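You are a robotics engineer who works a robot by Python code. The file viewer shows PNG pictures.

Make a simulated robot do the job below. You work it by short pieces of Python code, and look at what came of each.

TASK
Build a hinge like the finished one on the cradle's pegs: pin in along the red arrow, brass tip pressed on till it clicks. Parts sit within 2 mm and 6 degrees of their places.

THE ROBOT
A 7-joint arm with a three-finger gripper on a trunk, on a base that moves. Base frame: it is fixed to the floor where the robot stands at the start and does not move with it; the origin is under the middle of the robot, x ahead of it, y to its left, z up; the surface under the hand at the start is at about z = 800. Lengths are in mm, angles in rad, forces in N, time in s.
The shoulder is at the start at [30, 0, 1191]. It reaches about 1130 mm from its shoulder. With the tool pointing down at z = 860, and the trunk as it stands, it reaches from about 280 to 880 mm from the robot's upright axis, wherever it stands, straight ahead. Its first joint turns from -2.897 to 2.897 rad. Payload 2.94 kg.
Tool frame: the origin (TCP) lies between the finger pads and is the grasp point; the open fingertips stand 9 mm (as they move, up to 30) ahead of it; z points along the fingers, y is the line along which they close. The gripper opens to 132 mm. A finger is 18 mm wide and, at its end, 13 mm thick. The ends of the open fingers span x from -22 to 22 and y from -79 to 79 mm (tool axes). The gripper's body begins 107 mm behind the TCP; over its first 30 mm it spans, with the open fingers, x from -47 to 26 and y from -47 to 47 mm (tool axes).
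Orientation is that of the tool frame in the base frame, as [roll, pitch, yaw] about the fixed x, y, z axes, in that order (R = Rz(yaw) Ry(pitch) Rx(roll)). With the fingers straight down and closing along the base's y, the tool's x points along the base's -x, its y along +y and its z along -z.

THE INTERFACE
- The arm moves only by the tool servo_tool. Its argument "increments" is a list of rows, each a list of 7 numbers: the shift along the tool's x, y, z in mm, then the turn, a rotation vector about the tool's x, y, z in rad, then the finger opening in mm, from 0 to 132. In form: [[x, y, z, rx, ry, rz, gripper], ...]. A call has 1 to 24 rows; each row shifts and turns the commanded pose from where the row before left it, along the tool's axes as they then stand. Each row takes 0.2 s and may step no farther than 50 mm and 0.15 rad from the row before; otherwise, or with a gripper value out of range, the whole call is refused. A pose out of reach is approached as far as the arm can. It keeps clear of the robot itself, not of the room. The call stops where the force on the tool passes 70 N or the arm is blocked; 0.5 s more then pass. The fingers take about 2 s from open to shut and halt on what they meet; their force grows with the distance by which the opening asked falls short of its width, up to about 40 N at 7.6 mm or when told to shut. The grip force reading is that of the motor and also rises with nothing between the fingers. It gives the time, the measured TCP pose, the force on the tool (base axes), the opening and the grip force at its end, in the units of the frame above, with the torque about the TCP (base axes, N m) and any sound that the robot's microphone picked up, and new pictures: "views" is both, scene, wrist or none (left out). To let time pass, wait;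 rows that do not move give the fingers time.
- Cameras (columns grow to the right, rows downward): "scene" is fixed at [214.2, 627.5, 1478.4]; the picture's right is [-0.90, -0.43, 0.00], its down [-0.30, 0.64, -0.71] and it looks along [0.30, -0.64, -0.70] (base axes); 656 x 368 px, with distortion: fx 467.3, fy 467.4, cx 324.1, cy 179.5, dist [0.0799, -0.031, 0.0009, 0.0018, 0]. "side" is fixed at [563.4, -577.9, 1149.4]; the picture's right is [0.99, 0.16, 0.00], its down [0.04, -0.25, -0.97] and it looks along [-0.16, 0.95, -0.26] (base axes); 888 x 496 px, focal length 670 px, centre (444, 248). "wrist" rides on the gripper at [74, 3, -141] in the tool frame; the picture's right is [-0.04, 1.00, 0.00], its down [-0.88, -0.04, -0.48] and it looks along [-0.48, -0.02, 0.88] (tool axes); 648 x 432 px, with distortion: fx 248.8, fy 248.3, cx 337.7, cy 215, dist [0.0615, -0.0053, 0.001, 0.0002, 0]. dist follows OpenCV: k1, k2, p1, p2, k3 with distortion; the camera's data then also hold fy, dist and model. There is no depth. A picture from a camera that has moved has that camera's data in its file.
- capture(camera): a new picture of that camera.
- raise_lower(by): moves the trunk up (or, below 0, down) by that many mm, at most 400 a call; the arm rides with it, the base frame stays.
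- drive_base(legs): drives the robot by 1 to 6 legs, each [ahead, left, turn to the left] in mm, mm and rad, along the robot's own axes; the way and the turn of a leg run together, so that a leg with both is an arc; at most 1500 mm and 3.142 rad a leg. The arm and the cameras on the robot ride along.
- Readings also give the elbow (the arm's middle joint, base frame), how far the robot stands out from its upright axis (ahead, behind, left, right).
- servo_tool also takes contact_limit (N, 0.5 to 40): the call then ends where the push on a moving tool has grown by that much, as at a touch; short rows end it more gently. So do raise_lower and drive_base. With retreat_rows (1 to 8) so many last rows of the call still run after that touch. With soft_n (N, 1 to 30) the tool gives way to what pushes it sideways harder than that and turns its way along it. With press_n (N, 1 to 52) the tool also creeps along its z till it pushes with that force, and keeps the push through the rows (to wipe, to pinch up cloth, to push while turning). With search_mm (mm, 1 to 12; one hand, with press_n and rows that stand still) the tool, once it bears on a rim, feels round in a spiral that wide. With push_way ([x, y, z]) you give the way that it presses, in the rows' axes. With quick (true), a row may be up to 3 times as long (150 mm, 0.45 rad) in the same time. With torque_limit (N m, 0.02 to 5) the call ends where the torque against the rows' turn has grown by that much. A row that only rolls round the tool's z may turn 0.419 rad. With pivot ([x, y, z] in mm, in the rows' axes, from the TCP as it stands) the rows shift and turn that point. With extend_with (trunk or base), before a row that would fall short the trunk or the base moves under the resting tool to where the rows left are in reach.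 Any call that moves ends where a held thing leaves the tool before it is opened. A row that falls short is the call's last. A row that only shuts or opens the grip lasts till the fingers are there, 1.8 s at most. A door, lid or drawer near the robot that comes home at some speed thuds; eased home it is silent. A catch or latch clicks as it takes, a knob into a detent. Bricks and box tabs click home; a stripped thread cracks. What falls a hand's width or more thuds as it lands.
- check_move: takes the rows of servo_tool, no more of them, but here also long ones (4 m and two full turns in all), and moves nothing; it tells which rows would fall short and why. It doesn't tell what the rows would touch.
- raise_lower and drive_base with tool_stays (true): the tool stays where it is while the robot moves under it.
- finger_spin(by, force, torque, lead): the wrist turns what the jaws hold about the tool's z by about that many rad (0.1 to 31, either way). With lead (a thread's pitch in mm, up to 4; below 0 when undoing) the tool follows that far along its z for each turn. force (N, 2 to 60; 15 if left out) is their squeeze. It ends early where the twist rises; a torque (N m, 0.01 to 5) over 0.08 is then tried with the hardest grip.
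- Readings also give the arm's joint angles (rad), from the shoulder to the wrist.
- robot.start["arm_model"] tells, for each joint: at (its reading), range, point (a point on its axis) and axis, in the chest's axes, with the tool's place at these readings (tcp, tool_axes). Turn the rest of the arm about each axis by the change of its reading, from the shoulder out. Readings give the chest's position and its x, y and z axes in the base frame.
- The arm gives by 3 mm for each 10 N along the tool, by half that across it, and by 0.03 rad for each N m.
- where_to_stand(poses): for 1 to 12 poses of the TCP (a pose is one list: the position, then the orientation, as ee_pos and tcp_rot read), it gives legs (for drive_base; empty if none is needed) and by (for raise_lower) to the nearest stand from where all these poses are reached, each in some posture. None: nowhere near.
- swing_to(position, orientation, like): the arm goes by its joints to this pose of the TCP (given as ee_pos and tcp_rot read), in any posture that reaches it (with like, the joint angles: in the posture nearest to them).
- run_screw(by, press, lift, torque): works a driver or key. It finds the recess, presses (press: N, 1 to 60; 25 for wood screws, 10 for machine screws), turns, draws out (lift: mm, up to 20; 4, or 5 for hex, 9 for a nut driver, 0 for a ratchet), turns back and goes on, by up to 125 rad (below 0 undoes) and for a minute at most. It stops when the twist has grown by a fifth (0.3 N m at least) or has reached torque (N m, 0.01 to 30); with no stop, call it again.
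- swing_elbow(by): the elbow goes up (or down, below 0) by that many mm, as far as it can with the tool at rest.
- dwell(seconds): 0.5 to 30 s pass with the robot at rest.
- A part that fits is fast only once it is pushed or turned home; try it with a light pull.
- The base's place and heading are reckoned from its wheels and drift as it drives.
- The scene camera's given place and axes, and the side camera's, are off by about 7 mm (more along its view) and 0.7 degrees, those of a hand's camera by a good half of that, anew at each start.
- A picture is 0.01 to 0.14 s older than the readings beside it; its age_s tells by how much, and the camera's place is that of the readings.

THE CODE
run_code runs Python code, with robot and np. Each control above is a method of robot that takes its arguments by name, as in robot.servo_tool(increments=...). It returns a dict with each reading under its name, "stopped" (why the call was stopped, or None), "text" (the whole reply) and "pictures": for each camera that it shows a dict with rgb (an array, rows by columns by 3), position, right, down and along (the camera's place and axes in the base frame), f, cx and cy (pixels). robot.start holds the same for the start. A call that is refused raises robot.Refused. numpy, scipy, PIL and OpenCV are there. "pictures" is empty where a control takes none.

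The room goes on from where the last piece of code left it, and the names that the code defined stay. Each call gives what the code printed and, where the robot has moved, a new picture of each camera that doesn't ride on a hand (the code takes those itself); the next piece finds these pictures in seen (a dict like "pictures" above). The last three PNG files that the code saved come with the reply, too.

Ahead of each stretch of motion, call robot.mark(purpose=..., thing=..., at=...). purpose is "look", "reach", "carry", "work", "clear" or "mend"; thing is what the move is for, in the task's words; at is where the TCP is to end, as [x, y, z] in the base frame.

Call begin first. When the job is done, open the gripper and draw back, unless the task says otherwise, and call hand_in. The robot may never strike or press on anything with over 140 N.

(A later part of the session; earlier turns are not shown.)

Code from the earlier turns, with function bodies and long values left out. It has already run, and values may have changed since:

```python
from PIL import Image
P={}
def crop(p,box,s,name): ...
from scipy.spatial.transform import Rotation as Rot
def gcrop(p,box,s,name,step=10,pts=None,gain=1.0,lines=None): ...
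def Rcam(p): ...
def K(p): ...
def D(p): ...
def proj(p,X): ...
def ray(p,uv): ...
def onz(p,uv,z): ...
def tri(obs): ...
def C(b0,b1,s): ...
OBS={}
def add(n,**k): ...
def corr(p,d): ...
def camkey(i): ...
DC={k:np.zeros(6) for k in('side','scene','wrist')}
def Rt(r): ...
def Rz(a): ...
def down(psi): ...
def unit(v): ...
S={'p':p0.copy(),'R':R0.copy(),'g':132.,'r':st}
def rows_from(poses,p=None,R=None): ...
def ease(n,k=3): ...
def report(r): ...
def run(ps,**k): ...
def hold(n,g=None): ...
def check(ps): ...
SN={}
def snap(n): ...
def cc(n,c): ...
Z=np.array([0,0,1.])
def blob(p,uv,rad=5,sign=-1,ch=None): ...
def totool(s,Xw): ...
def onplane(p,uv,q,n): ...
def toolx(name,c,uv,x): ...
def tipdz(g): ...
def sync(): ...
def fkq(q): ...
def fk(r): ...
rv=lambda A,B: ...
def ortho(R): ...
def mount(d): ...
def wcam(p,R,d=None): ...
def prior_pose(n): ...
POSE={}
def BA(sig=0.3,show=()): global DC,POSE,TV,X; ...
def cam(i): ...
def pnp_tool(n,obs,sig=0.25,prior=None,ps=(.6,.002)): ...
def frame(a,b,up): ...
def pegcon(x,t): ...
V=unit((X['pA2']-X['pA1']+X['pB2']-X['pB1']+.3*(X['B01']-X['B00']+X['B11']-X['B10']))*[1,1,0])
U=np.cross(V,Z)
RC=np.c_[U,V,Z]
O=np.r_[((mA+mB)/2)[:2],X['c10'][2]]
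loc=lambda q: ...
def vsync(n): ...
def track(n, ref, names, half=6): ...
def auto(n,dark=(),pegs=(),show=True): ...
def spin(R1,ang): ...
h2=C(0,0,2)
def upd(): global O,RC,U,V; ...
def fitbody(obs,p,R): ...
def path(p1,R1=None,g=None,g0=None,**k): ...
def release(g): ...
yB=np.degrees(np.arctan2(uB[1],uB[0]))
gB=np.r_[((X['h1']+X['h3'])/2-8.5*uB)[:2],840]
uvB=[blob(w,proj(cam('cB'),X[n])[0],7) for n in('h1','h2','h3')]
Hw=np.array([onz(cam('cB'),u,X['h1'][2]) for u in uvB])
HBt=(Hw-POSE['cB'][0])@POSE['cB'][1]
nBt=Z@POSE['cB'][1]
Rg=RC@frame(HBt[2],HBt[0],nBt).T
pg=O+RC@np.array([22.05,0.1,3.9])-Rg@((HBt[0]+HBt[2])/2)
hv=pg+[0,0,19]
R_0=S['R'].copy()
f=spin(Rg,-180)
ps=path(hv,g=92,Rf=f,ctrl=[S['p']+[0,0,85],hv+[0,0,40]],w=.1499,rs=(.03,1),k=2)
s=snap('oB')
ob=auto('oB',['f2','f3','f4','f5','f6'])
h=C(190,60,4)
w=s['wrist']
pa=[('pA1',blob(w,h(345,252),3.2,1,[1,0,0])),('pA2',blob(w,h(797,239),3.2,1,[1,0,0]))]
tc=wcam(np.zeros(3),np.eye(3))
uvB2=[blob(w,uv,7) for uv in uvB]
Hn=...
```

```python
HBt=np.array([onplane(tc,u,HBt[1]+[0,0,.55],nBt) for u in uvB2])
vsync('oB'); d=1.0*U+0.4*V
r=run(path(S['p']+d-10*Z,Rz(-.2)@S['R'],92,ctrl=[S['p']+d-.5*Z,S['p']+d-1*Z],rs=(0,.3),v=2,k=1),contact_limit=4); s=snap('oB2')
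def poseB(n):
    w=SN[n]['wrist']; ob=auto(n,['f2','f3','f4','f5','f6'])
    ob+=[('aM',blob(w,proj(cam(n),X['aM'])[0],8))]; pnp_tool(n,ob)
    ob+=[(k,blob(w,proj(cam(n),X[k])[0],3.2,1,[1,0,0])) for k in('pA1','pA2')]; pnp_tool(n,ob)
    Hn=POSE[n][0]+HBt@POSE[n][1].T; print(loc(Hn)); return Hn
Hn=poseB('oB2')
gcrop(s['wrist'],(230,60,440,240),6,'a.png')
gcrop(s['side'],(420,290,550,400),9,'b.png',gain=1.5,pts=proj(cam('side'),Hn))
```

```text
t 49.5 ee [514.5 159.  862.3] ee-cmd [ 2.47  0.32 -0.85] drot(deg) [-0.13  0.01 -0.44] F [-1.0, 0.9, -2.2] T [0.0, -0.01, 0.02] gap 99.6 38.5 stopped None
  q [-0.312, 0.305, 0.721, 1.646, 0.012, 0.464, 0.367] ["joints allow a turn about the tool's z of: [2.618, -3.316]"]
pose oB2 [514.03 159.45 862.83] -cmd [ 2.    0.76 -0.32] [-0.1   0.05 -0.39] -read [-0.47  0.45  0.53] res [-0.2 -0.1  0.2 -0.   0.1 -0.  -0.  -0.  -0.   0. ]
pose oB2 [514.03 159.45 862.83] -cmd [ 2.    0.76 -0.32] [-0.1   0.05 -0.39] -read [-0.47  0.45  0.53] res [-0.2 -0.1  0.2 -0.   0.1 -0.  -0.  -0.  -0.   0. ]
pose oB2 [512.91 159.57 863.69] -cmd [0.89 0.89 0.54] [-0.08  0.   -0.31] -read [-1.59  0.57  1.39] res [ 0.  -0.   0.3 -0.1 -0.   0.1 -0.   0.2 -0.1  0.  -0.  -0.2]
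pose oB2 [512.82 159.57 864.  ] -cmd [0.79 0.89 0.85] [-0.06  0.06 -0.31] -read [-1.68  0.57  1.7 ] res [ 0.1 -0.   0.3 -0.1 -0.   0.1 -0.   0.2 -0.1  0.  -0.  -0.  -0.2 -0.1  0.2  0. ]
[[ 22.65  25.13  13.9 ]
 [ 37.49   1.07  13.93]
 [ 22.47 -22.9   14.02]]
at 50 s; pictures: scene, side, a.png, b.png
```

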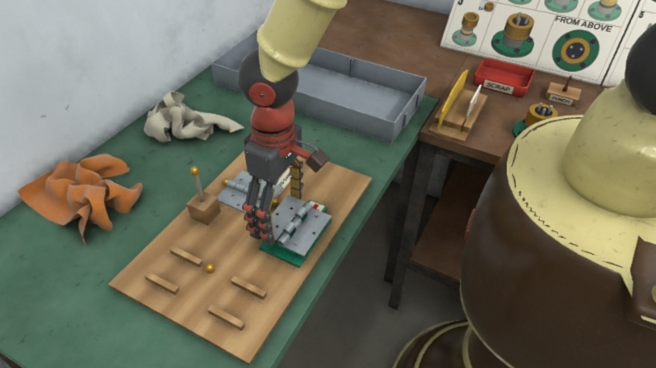

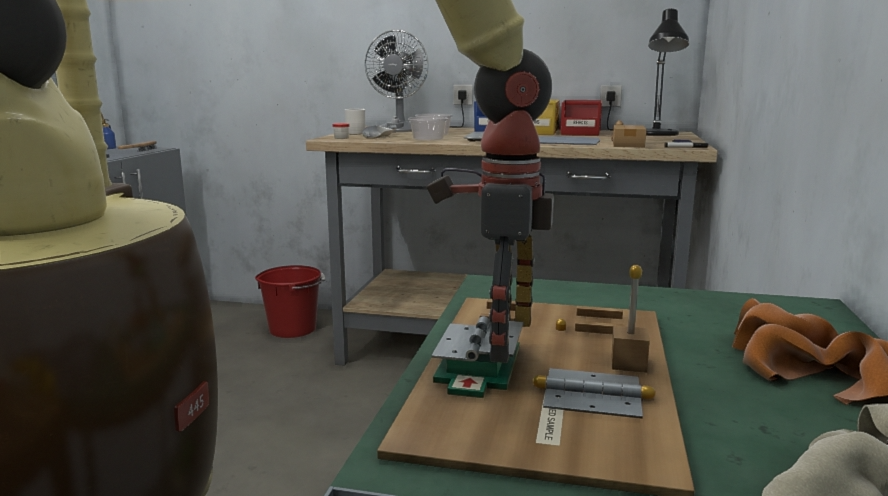

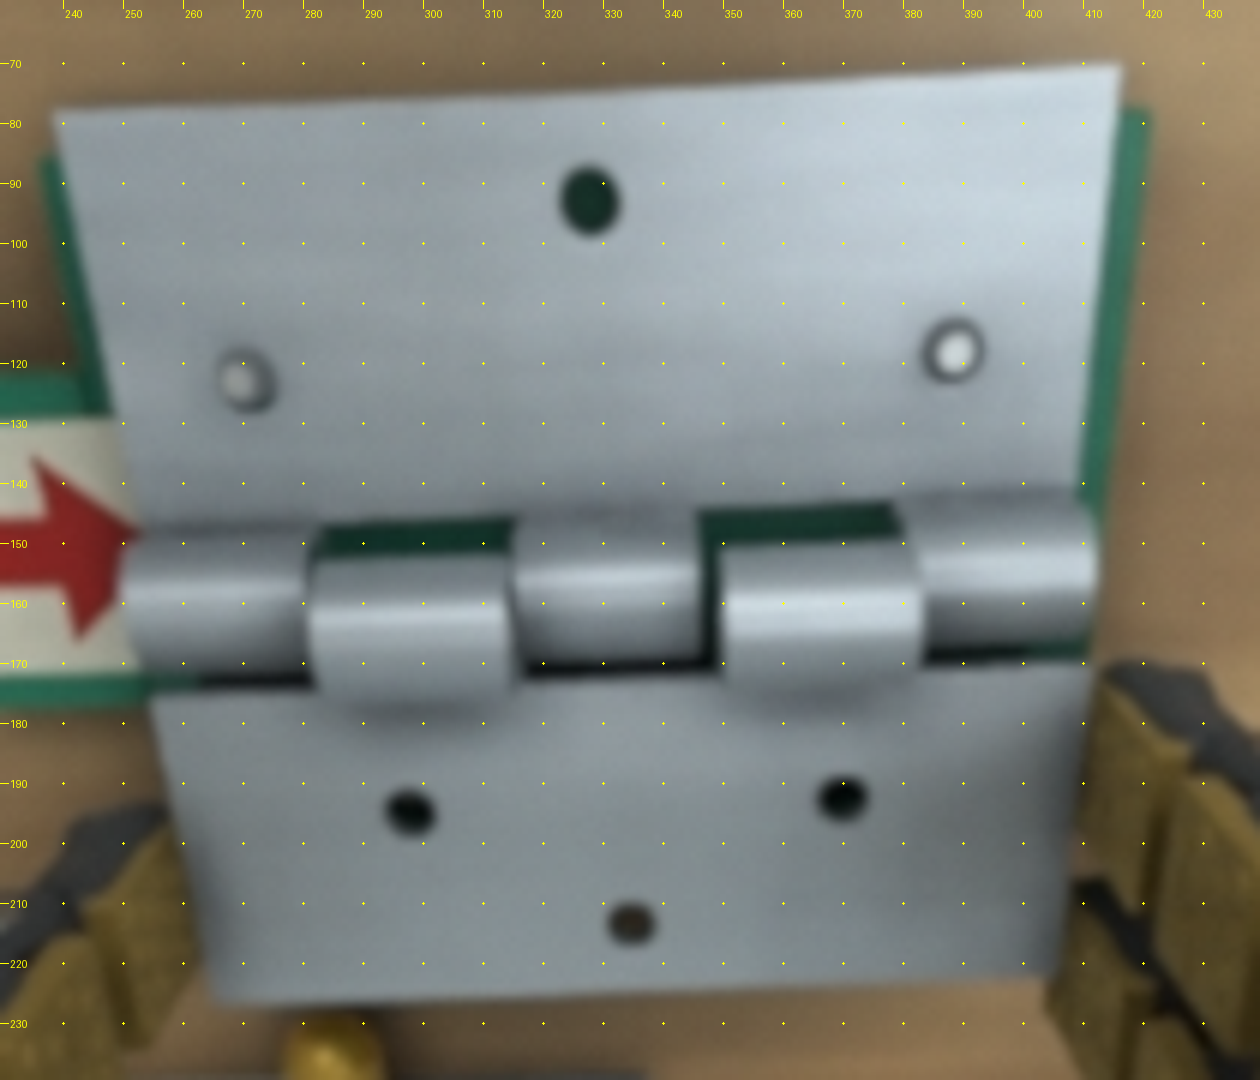

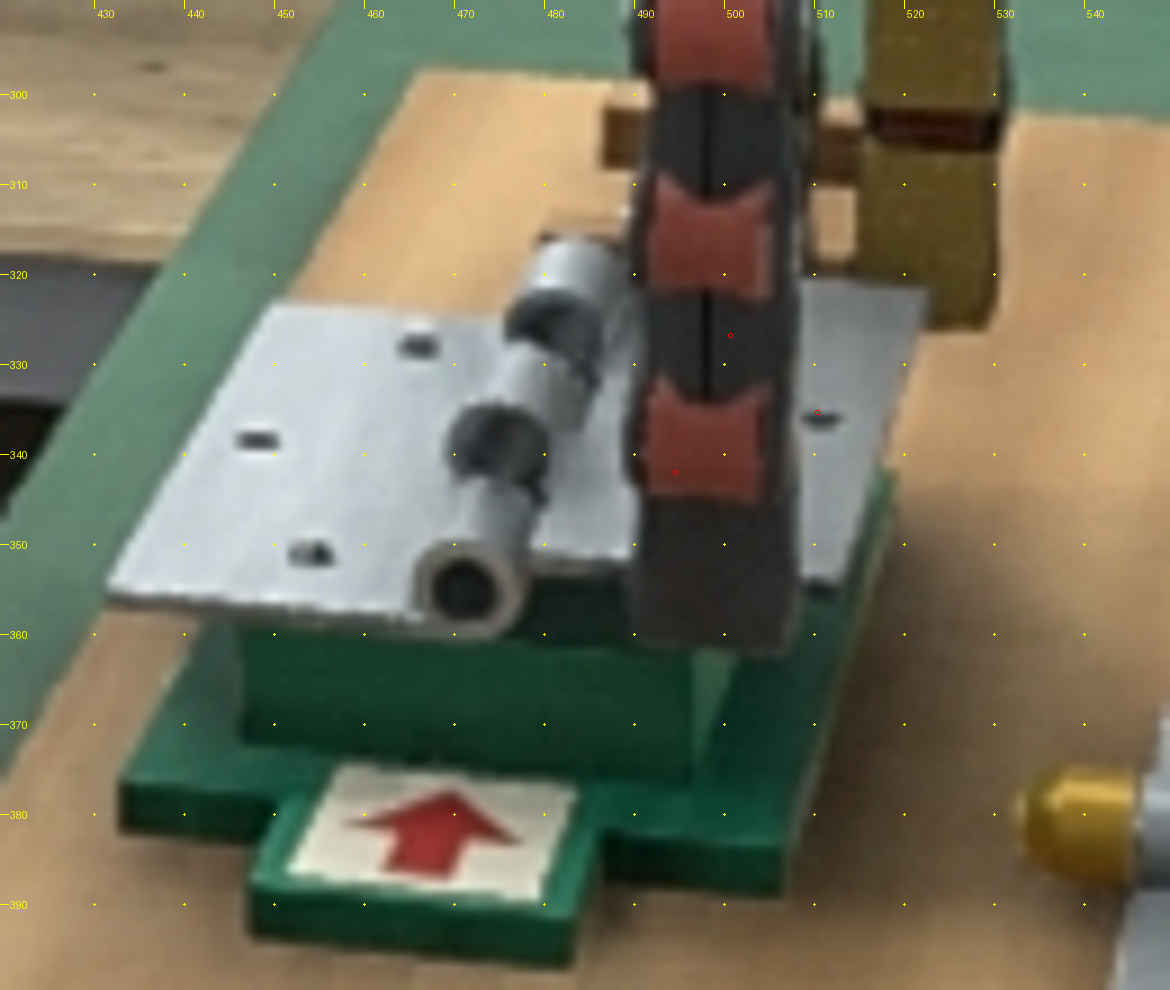

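```python
vsync('oB2'); d=-0.6*U-0.8*V
r=run(path(S['p']+d-10.8*Z,Rz(.15)@S['R'],92,ctrl=[S['p']+d-.5*Z,S['p']+d-1*Z],rs=(0,.3),v=1.6,k=1),contact_limit=5); s=snap('oB3')
Hn=poseB('oB3')
gcrop(s['wrist'],(220,60,440,240),6,'a.png')
gcrop(s['side'],(420,290,550,400),9,'b.png',gain=1.5,pts=proj(cam('side'),Hn))
```

```text
t 51.6 ee [513.6 159.  853.3] ee-cmd [1.43 0.19 0.1 ] drot(deg) [ 0.15 -0.12 -0.11] F [2.2, -0.7, -1.2] T [0.09, -0.06, 0.08] gap 99.6 39.0 stopped stopped in row 7: the force on the tool changed by as much as was asked; the commanded pose now lies on the row's line, as far along as the tool got
  q [-0.312, 0.316, 0.731, 1.644, 0.017, 0.442, 0.358] ["joints allow a turn about the tool's z of: [2.618, -3.316]", "stopped in row 7: the force on the tool changed by as much as was asked; the commanded pose now lies on the row's line, as far along as the tool got"]
pose oB3 [512.63 158.7  853.18] -cmd [-0.97 -0.3  -0.12] [ 0.03 -0.05 -0.  ] -read [-0.97 -0.3  -0.12] res [-0.2 -0.2  0.1  0.1  0.2 -0.  -0.1 -0.   0.   0.1]
pose oB3 [512.63 158.7  853.18] -cmd [-0.97 -0.3  -0.12] [ 0.03 -0.05 -0.  ] -read [-0.97 -0.3  -0.12] res [-0.2 -0.2  0.1  0.1  0.2 -0.  -0.1 -0.   0.   0.1]
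pose oB3 [512.08 158.6  853.54] -cmd [-1.52 -0.4   0.24] [ 0.05 -0.08  0.09] -read [-1.52 -0.4   0.24] res [-0.1 -0.2  0.2 -0.   0.2  0.   0.   0.1 -0.   0.1 -0.1 -0.1]
pose oB3 [511.88 158.65 853.89] -cmd [-1.72 -0.35  0.59] [ 0.07 -0.03  0.09] -read [-1.72 -0.35  0.59] res [-0.  -0.2  0.2 -0.   0.1  0.  -0.   0.1 -0.   0.  -0.1  0.3 -0.2 -0.2  0.3 -0.1]
[[ 21.76  24.19   3.86]
 [ 36.65   0.17   3.83]
 [ 21.69 -23.84   3.79]]
at 52 s; pictures: scene, side, a.png, b.png
```

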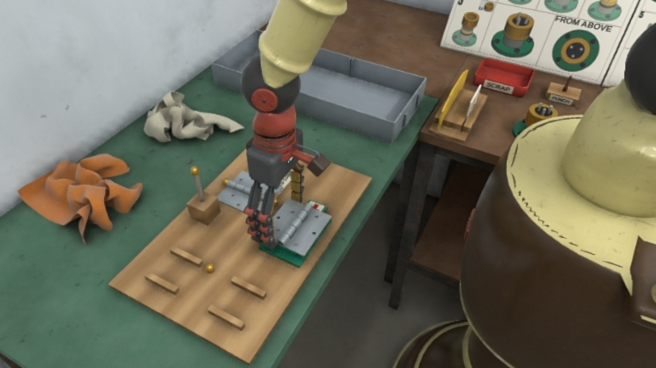

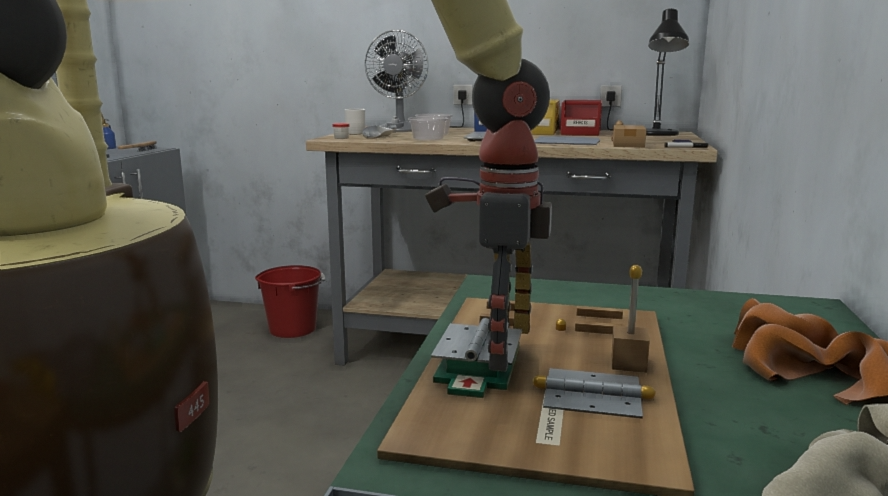

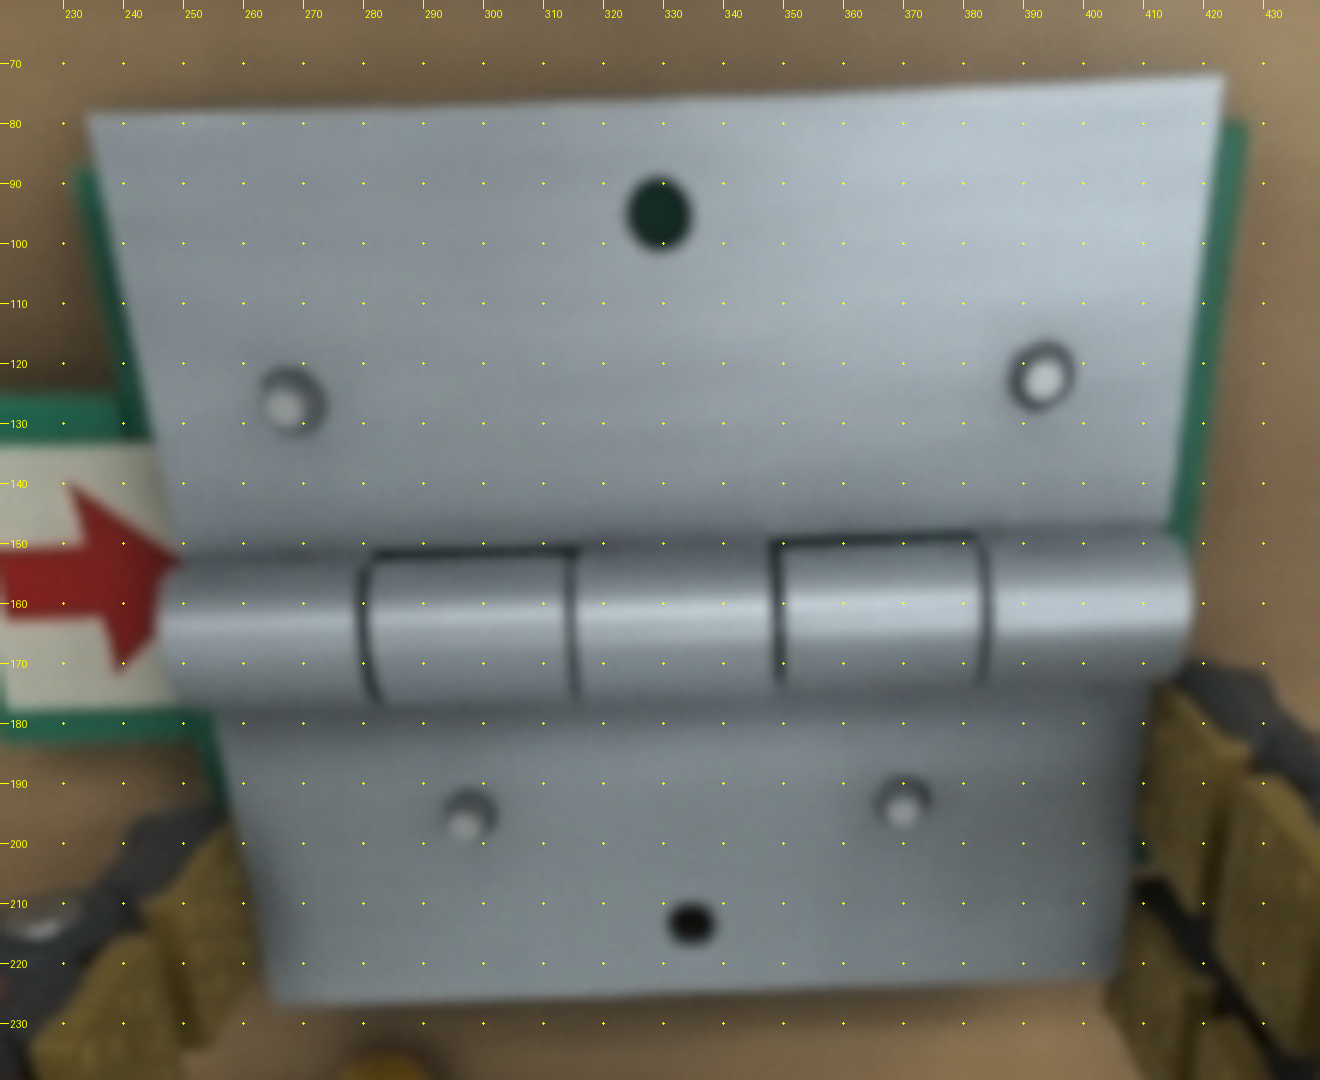

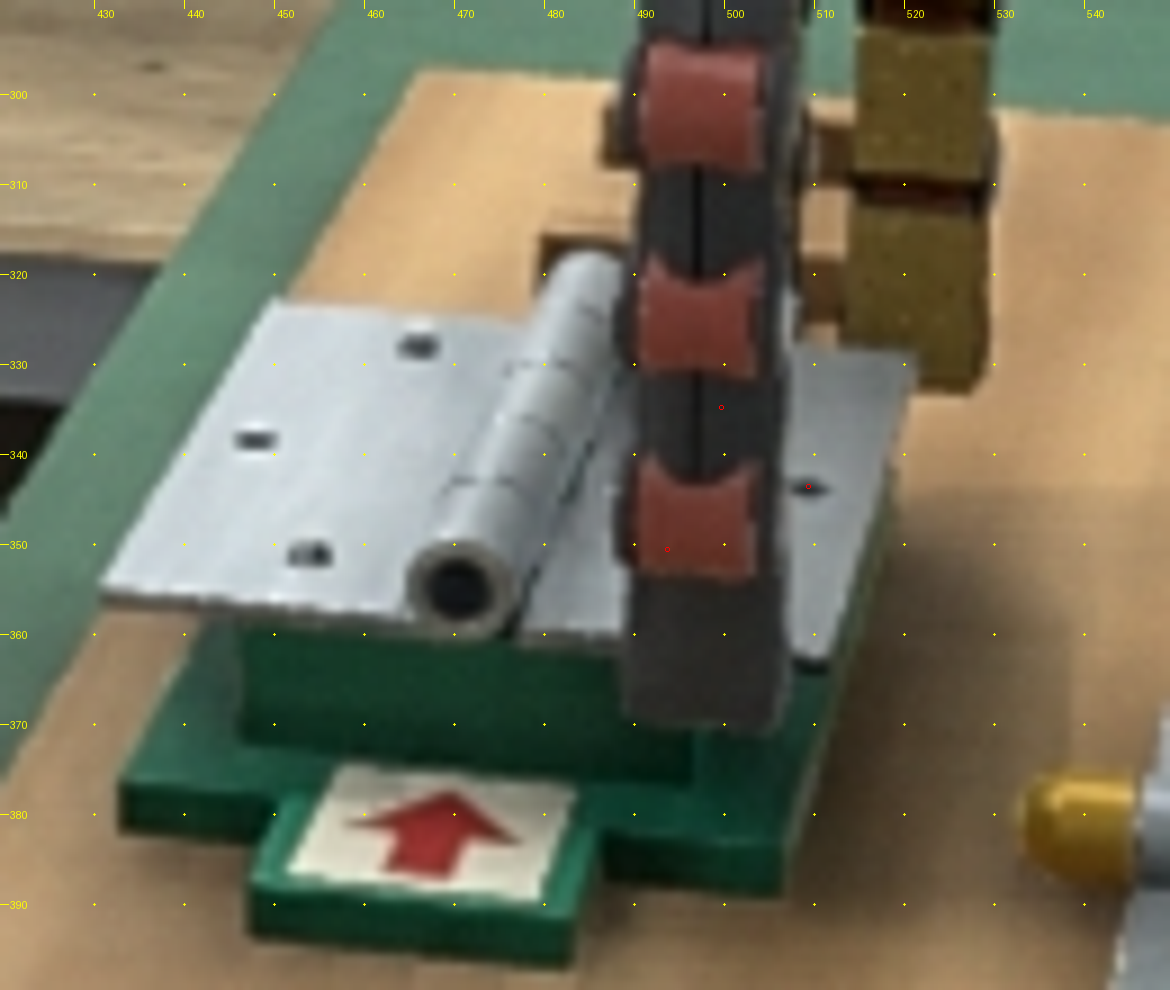

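```python
def avg(c,names): return np.mean([SN[n][c]['rgb'].astype(float) for n in names],0).astype(np.uint8)
sd=avg('side',['w0','oA','oA2','oA3','oA4','oA5','oB','oB2','oB3'])
gcrop(sd,(620,258,650,288),20,'t1.png',step=5,gain=1.5); gcrop(sd,(545,310,575,340),20,'t2.png',step=5,gain=1.5)
gcrop(sd,(525,366,555,396),20,'t3.png',step=5,gain=1.5); gcrop(sd,(632,376,662,406),20,'t4.png',step=5,gain=1.5)
def tile(fs,name,cols=2):
    ims=[Image.open(f) for f in fs]; W=max(i.width for i in ims);H=max(i.height for i in ims)
    o=Image.new('RGB',(W*cols,H*((len(ims)+cols-1)//cols)))
    for j,i in enumerate(ims): o.paste(i,(W*(j%cols),H*(j//cols)))
    o.save(name)
    import os
    for f in fs: os.remove(f)
tile(['t1.png','t2.png','t3.png','t4.png'],'a.png')
gcrop(SN['gA']['wrist'],(322,282,362,322),15,'t1.png',step=5); gcrop(SN['cB']['wrist'],(362,18,412,68),12,'t2.png',step=5)
gcrop(SN['hB2']['wrist'],(353,26,403,76),12,'t3.png',step=5); gcrop(SN['oB3']['wrist'],(350,320,425,395),8,'t4.png',step=5)
tile(['t1.png','t2.png','t3.png','t4.png'],'b.png')
```

```text
at 52 s; pictures: a.png, b.png
```

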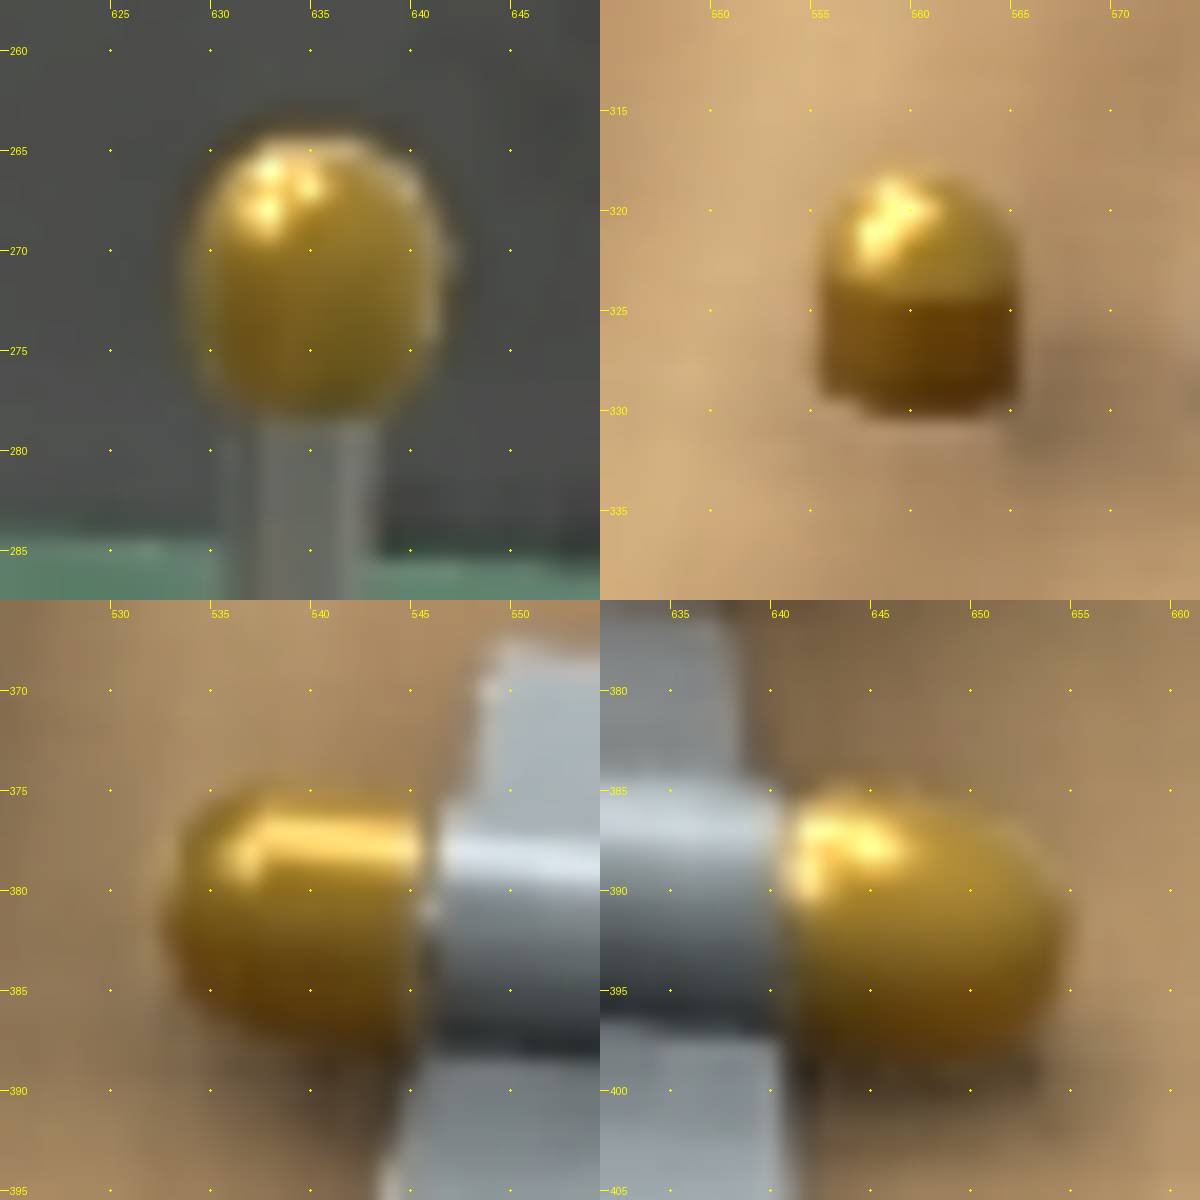

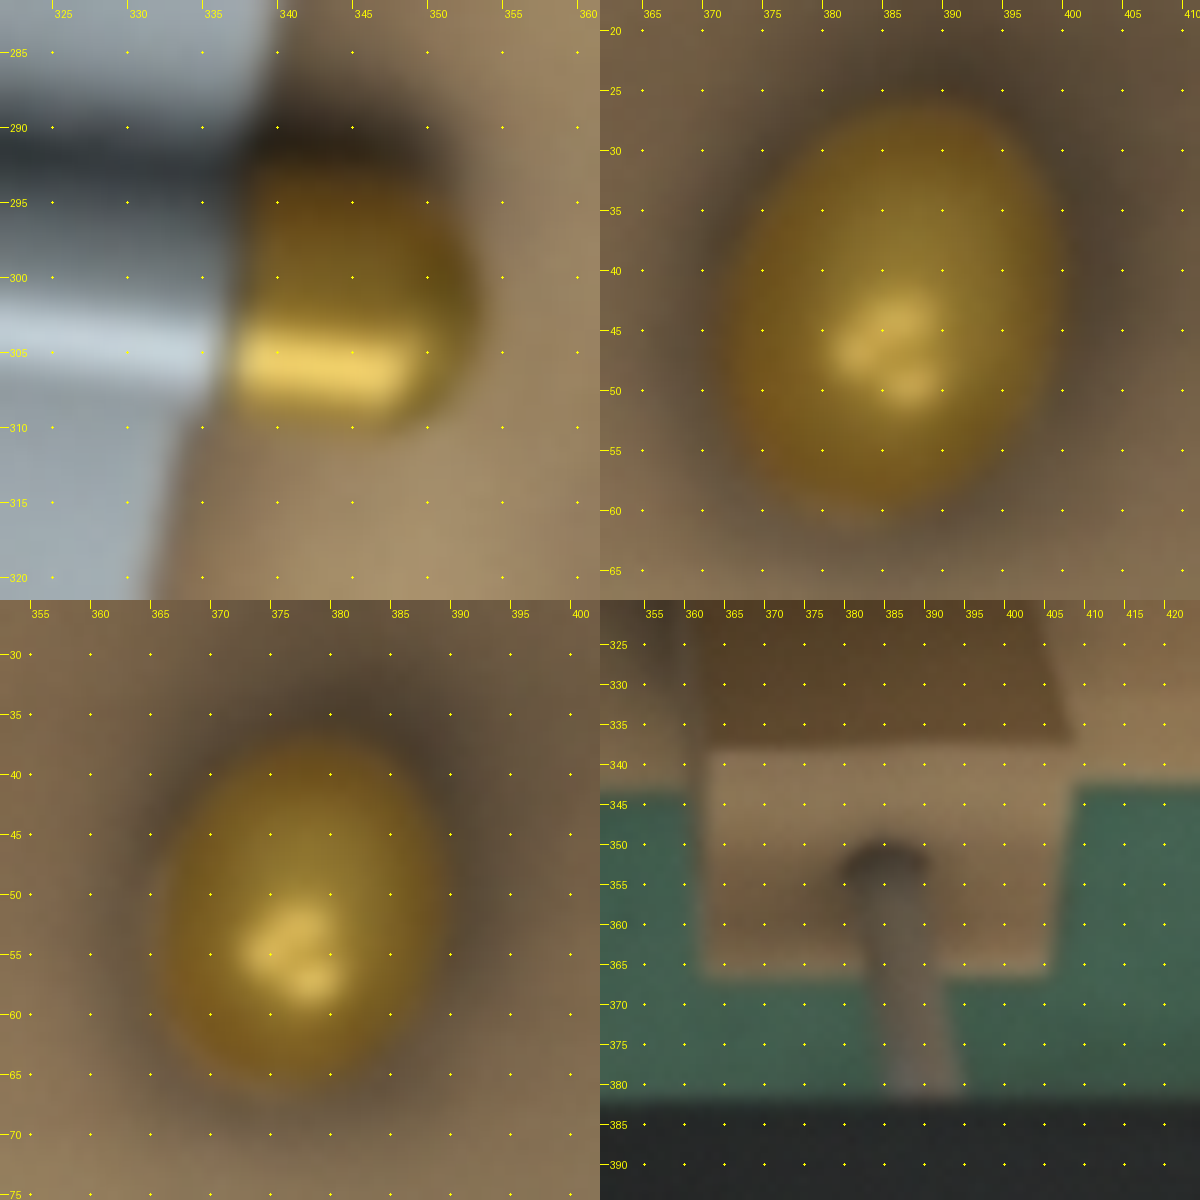

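```python
CH=np.array([4+4.,1,1189.7-1.5])
def ik(p,R,q):
    q=np.array(q,float)
    for it in range(30):
        a,A=fkq(q); e=np.r_[(p-CH-a)/300,Rot.from_matrix(R@A.T).as_rotvec()]
        if np.linalg.norm(e)<1e-4: break
        J=[]
        for i in range(7):
            d=np.zeros(7);d[i]=1e-4;b,B=fkq(q+d);J.append(np.r_[(b-a)/300,Rot.from_matrix(B@A.T).as_rotvec()]/1e-4)
        J=np.array(J).T; q+=J.T@np.linalg.solve(J@J.T+1e-5*np.eye(6),e)
    return q
def sim(seq,q=None,p=None,R=None,n=8,verbose=False):
    q=S['r']['joint angles'] if q is None else q; p=S['p'] if p is None else p; R=S['R'] if R is None else R
    for nm,p1,R1 in seq:
        e=Rot.from_matrix(R.T@R1).as_rotvec(); Q=[]
        for u in np.linspace(0,1,n+1)[1:]:
            q=ik(p+(p1-p)*u,R@Rot.from_rotvec(e*u).as_matrix(),q); Q.append(q)
        Q=np.array(Q); print(nm,q,'turn',round(np.degrees(np.linalg.norm(e))),'min|q6|',np.abs(Q[:,5]).min().round(2)); p,R=p1,R1
    return q
def axes(x,z): x=unit(x);z=unit(z); return np.c_[x,np.cross(z,x),z]
vsync('oB3')
print(X['head'],X['pinfoot'])
Rp=axes(-U-Z,U-Z); ct=np.array([0,0,18.4]); cw=X['pinfoot']+(X['head']-X['pinfoot'])*(883.5-X['pinfoot'][2])/(X['head'][2]-X['pinfoot'][2]); pp=cw-Rp@ct
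Ri=axes(V+Z,V-Z); AX=O+7*Z; pi_=AX+V*(-50-73-8)-Ri@ct
a=np.radians(12); ca,sa_=np.cos(a),np.sin(a)
Rpress=axes(-V*sa_+Z*ca,-V*ca-Z*sa_)
for az in(90,45,0):
    D_=Rz(az)@U; Rtip=axes(-D_*ca-Z*sa_,D_*sa_-Z*ca)
    sim([('pin',pp,Rp),('up',pp+55*Z,Rp),('ins',pi_,Ri),('home',pi_+75*V,Ri),('mid',np.array([530,200,920.]),down(-20)),('tip',X['tip']+[0,0,28],Rtip),('press',AX+V*90+5*Z,Rpress)]); print()
```

```text
[658.62 189.82 925.02] [658.99 190.14 849.19]
pin [-0.45 -0.31  1.9   0.8  -1.46  0.35  1.83] turn 45 min|q6| 0.22
up [-0.44 -0.38  1.76  0.97 -1.36  0.36  1.72] turn 0 min|q6| 0.35
ins [ 0.39  0.95 -0.17  2.24 -2.01 -0.83  3.3 ] turn 120 min|q6| 0.06
home [ 0.22  0.94 -0.16  2.28 -1.82 -0.8   3.26] turn 0 min|q6| 0.8
mid [-0.38  0.77 -0.28  2.15 -3.14 -0.51  3.87] turn 84 min|q6| 0.51
tip [-0.41  1.   -0.29  1.96 -2.67 -0.42  1.61] turn 107 min|q6| 0.37
press [-0.83  1.5  -0.25  1.37 -3.82 -1.78  2.81] turn 90 min|q6| 0.5

pin [-0.45 -0.31  1.9   0.8  -1.46  0.35  1.83] turn 45 min|q6| 0.22
up [-0.44 -0.38  1.76  0.97 -1.36  0.36  1.72] turn 0 min|q6| 0.35
ins [ 0.39  0.95 -0.17  2.24 -2.01 -0.83  3.3 ] turn 120 min|q6| 0.06
home [ 0.22  0.94 -0.16  2.28 -1.82 -0.8   3.26] turn 0 min|q6| 0.8
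mid [-0.38  0.77 -0.28  2.15 -3.14 -0.51  3.87] turn 84 min|q6| 0.51
tip [-0.47  0.95 -0.26  2.03 -2.89 -0.22  2.64] turn 63 min|q6| 0.22
press [-0.83  1.49 -0.23  1.35 -3.82 -1.78  2.81] turn 98 min|q6| 0.45

pin [-0.45 -0.31  1.9   0.8  -1.46  0.35  1.83] turn 45 min|q6| 0.22
up [-0.44 -0.38  1.76  0.97 -1.36  0.36  1.72] turn 0 min|q6| 0.35
ins [ 0.39  0.95 -0.17  2.24 -2.01 -0.83  3.3 ] turn 120 min|q6| 0.06
home [ 0.22  0.94 -0.16  2.28 -1.82 -0.8   3.26] turn 0 min|q6| 0.8
mid [-0.38  0.77 -0.28  2.15 -3.14 -0.51  3.87] turn 84 min|q6| 0.51
tip [-0.54  0.96 -0.26  2.01 -3.57 -0.28  4.14] turn 20 min|q6| 0.28
press [-0.83  1.49 -0.23  1.35 -3.82 -1.78  2.81] turn 120 min|q6| 0.55
at 52 s; pictures: none, as the robot has not moved
```

```python
def ik(p,R,q):
    q=np.array(q,float); Wt=np.diag([1,1,.05,1,1,1,1])
    for it in range(30):
        a,A=fkq(q); e=np.r_[(p-CH-a)/300,Rot.from_matrix(R@A.T).as_rotvec()]
        if np.linalg.norm(e)<1e-4: break
        J=[]
        for i in range(7):
            d=np.zeros(7);d[i]=1e-4;b,B=fkq(q+d);J.append(np.r_[(b-a)/300,Rot.from_matrix(B@A.T).as_rotvec()]/1e-4)
        J=np.array(J).T; q+=Wt@J.T@np.linalg.solve(J@Wt@J.T+1e-6*np.eye(6),e)
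    return q
for azp,az in((-90,90),(-60,135),(-75,180)):
    E=Rz(azp)@U; Rp=axes(-E-Z,E-Z); pp=cw-Rp@ct
    D_=Rz(az)@U; Rtip=axes(-D_*ca-Z*sa_,D_*sa_-Z*ca)
    sim([('pin',pp,Rp),('up',pp+55*Z,Rp),('ins',pi_,Ri),('home',pi_+75*V,Ri),('mid',np.array([530,200,920.]),down(0)),('tip',X['tip']+[0,0,28],Rtip),('press',AX+V*90+5*Z,Rpress)]); print()
print(robot.where_to_stand(poses=[[*map(float,p),*map(float,Rot.from_matrix(R).as_euler('xyz'))] for p,R in[(pp,Rp),(pi_,Ri),(AX+V*90+5*Z,Rpress)]])['text'])
```

```text
pin [-0.55  0.85  0.71  0.66 -0.62  1.47  2.42] turn 98 min|q6| 0.45
up [-0.55  0.76  0.71  0.69 -0.62  1.52  2.39] turn 0 min|q6| 1.48
ins [0.39 0.43 0.77 1.68 1.04 0.89 0.31] turn 90 min|q6| 0.53
home [0.22 0.42 0.78 1.73 1.21 0.84 0.29] turn 0 min|q6| 0.84
mid [-0.38  0.23  0.76  1.54  0.    0.63  0.38] turn 101 min|q6| 0.63
tip [-0.41  0.47  0.76  1.32  0.38  0.53 -1.43] turn 87 min|q6| 0.5
press [-0.83  1.08  0.73  0.67 -0.7   1.88 -0.42] turn 90 min|q6| 0.62

pin [-0.61  0.62  0.74  1.1  -0.93  1.06  2.34] turn 74 min|q6| 0.41
up [-0.61  0.52  0.74  1.13 -0.9   1.11  2.28] turn 0 min|q6| 1.07
ins [0.39 0.44 0.77 1.69 1.04 0.89 0.31] turn 94 min|q6| 0.44
home [0.22 0.42 0.77 1.74 1.21 0.84 0.29] turn 0 min|q6| 0.84
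mid [-0.38  0.23  0.75  1.54  0.    0.63  0.38] turn 101 min|q6| 0.63
tip [-0.4   0.54  0.75  1.17  0.29  0.76 -2.11] turn 132 min|q6| 0.58
press [-0.83  1.08  0.73  0.66 -0.7   1.88 -0.42] turn 98 min|q6| 0.73

pin [-0.59  0.73  0.73  0.89 -0.76  1.26  2.37] turn 86 min|q6| 0.43
up [-0.59  0.63  0.72  0.92 -0.74  1.31  2.32] turn 0 min|q6| 1.27
ins [0.39 0.44 0.77 1.69 1.04 0.89 0.31] turn 91 min|q6| 0.48
home [0.22 0.42 0.77 1.74 1.21 0.84 0.29] turn 0 min|q6| 0.84
mid [-0.38  0.23  0.75  1.54  0.    0.63  0.38] turn 101 min|q6| 0.63
tip [-0.44  0.61  0.75  1.05  0.13  0.93 -2.72] turn 177 min|q6| 0.61
press [-0.83  1.08  0.74  0.65 -0.7   1.89 -0.43] turn 120 min|q6| 0.82

legs: [[75.0, 75.0, 0.0]]
by: 0.0
at 52 s; pictures: scene, side
```

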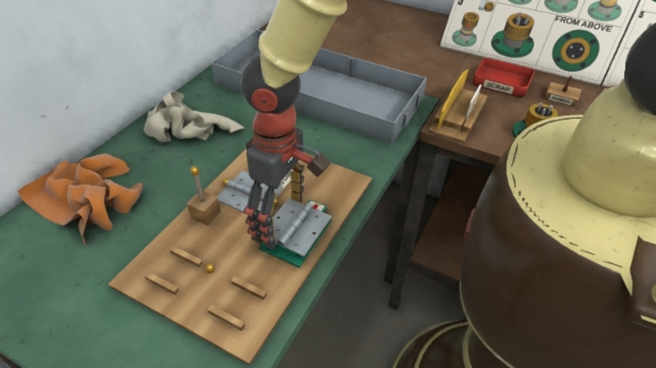

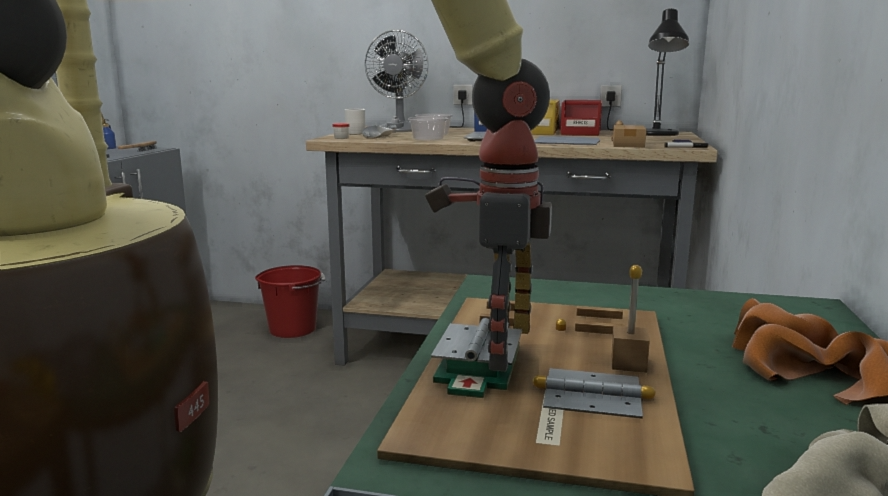

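```python
E=Rz(-55)@U; Rp=axes(-E-Z,E-Z); pp=cw-Rp@ct
up=S['p']+[0,0,30]
robot.mark(purpose='clear',thing='two-knuckle hinge leaf',at=up.tolist())
release(111); snap('rB')
pre=pp-Rp[:,2]*40
def fingers(p,R,g):
    zt=16.9+tipdz(g)
    return np.array([p+R@np.array([x,sg*(g/2+dy),z]) for sg,xs in((1,(-22,-11,0,11,22)),(-1,(-9,0,9))) for x in xs for dy in(0,7,14,20) for z in np.arange(zt,-65,-8)])
ps=path(pre,Rp,40,ctrl=[S['p']+[0,0,70],S['p']+[0,10,110],pre-Rp[:,2]*50],rs=(.15,.9),gs=(.2,.85),v=22)
for p,R,g in ps:
    F=fingers(p,R,g); m=F[:,2]<940
    print(p,round(g),'low',F[:,2].min().round(),'to pin',np.hypot(*(F[m,:2]-X['head'][:2]).T).min().round() if m.any() else None)
check(ps)
```

```text
t 52.6 ee [511.3 157.7 854.9] ee-cmd [-0.58 -0.95  1.01] drot(deg) [-0.07  0.03 -0.09] F [-0.2, 0.1, -0.4] T [-0.02, 0.03, -0.02] gap 111.1 0.0 stopped None
  q [-0.312, 0.316, 0.731, 1.644, 0.016, 0.443, 0.36] ['mean force: [1.01, -0.33, -0.33]', "joints allow a turn about the tool's z of: [2.618, -3.316]"]
[511.89 158.68 860.04] 111 low 841.0 to pin 124.0
[512.02 159.02 872.33] 111 low 854.0 to pin 123.0
[513.06 160.62 890.66] 111 low 872.0 to pin 121.0
[516.29 164.4  908.38] 106 low 884.0 to pin 111.0
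[523.06 171.12 924.09] 96 low 893.0 to pin 99.0
[533.54 180.39 935.99] 87 low 901.0 to pin 84.0
[546.57 190.84 943.71] 78 low 905.0 to pin 68.0
[561.06 201.41 947.94] 69 low 908.0 to pin 54.0
[576.42 211.47 949.38] 60 low 909.0 to pin 42.0
[592.44 220.52 948.32] 51 low 908.0 to pin 32.0
[608.95 227.73 944.52] 42 low 906.0 to pin 24.0
[625.31 230.95 936.94] 40 low 900.0 to pin 20.0
[634.27 228.34 929.15] 40 low 892.0 to pin 21.0
[637.18 225.16 924.8 ] 40 low 888.0 to pin 21.0
every row is in reach
at 53 s; pictures: scene, side
```

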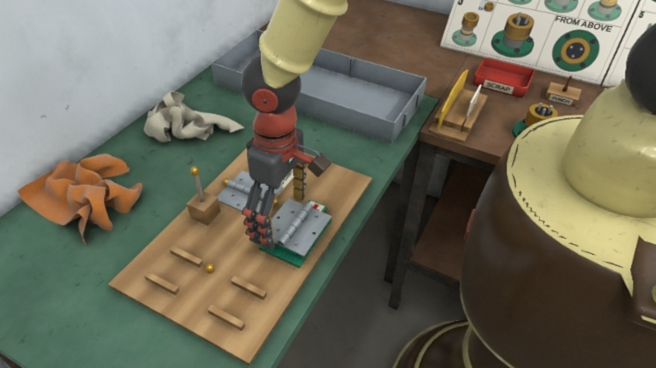

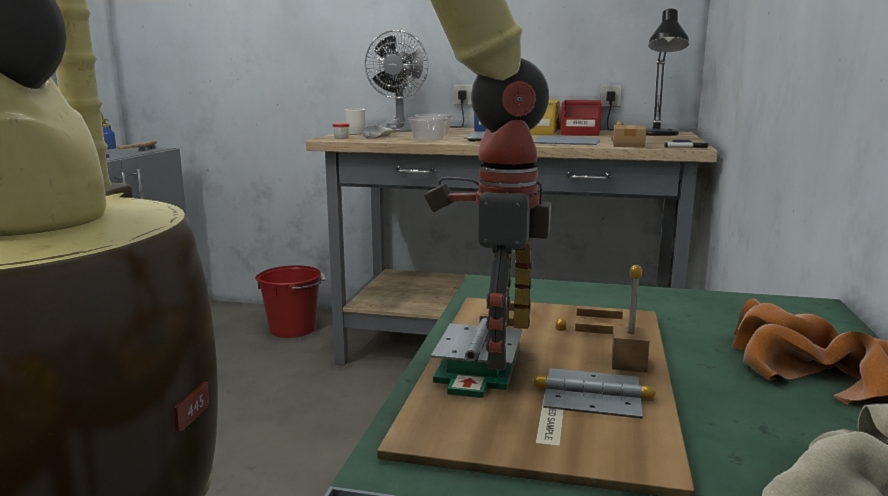

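```python
pre=pp-Rp[:,2]*48
ps=path(pre,Rp,36,ctrl=[S['p']+[0,0,70],S['p']+[0,10,115],pre-Rp[:,2]*50],rs=(.15,.9),gs=(.2,.75),v=20)
worst=1e9
for p,R,g in ps:
    for gg in np.linspace(g,111,6):
        F=fingers(p,R,gg); m=F[:,2]<940
        if m.any(): worst=min(worst,np.hypot(*(F[m,:2]-X['head'][:2]).T).min())
print(worst); assert worst>16
robot.mark(purpose='reach',thing='hinge pin',at=pp.tolist())
r=run(ps); s=snap('hP')
gcrop(s['wrist'],(0,0,648,432),2,'a.png',step=50,pts=proj(cam('hP'),np.array(list(X.values()))))
gcrop(s['side'],(420,290,550,400),9,'b.png',gain=1.5)
```

```text
20.798728582043257
t 55.9 ee [635.  229.9 931.4] ee-cmd [ 0.78 -0.08  0.95] drot(deg) [ 0.03 -0.01 -0.06] F [0.0, 0.0, -0.4] T [0.01, 0.0, 0.0] gap 35.6 0.1 stopped None
  q [-0.658, 0.48, 0.819, 1.129, -0.935, 1.061, 2.306] ["joints allow a turn about the tool's z of: [0.698, -5.411]"]
at 56 s; pictures: scene, side, a.png, b.png
```

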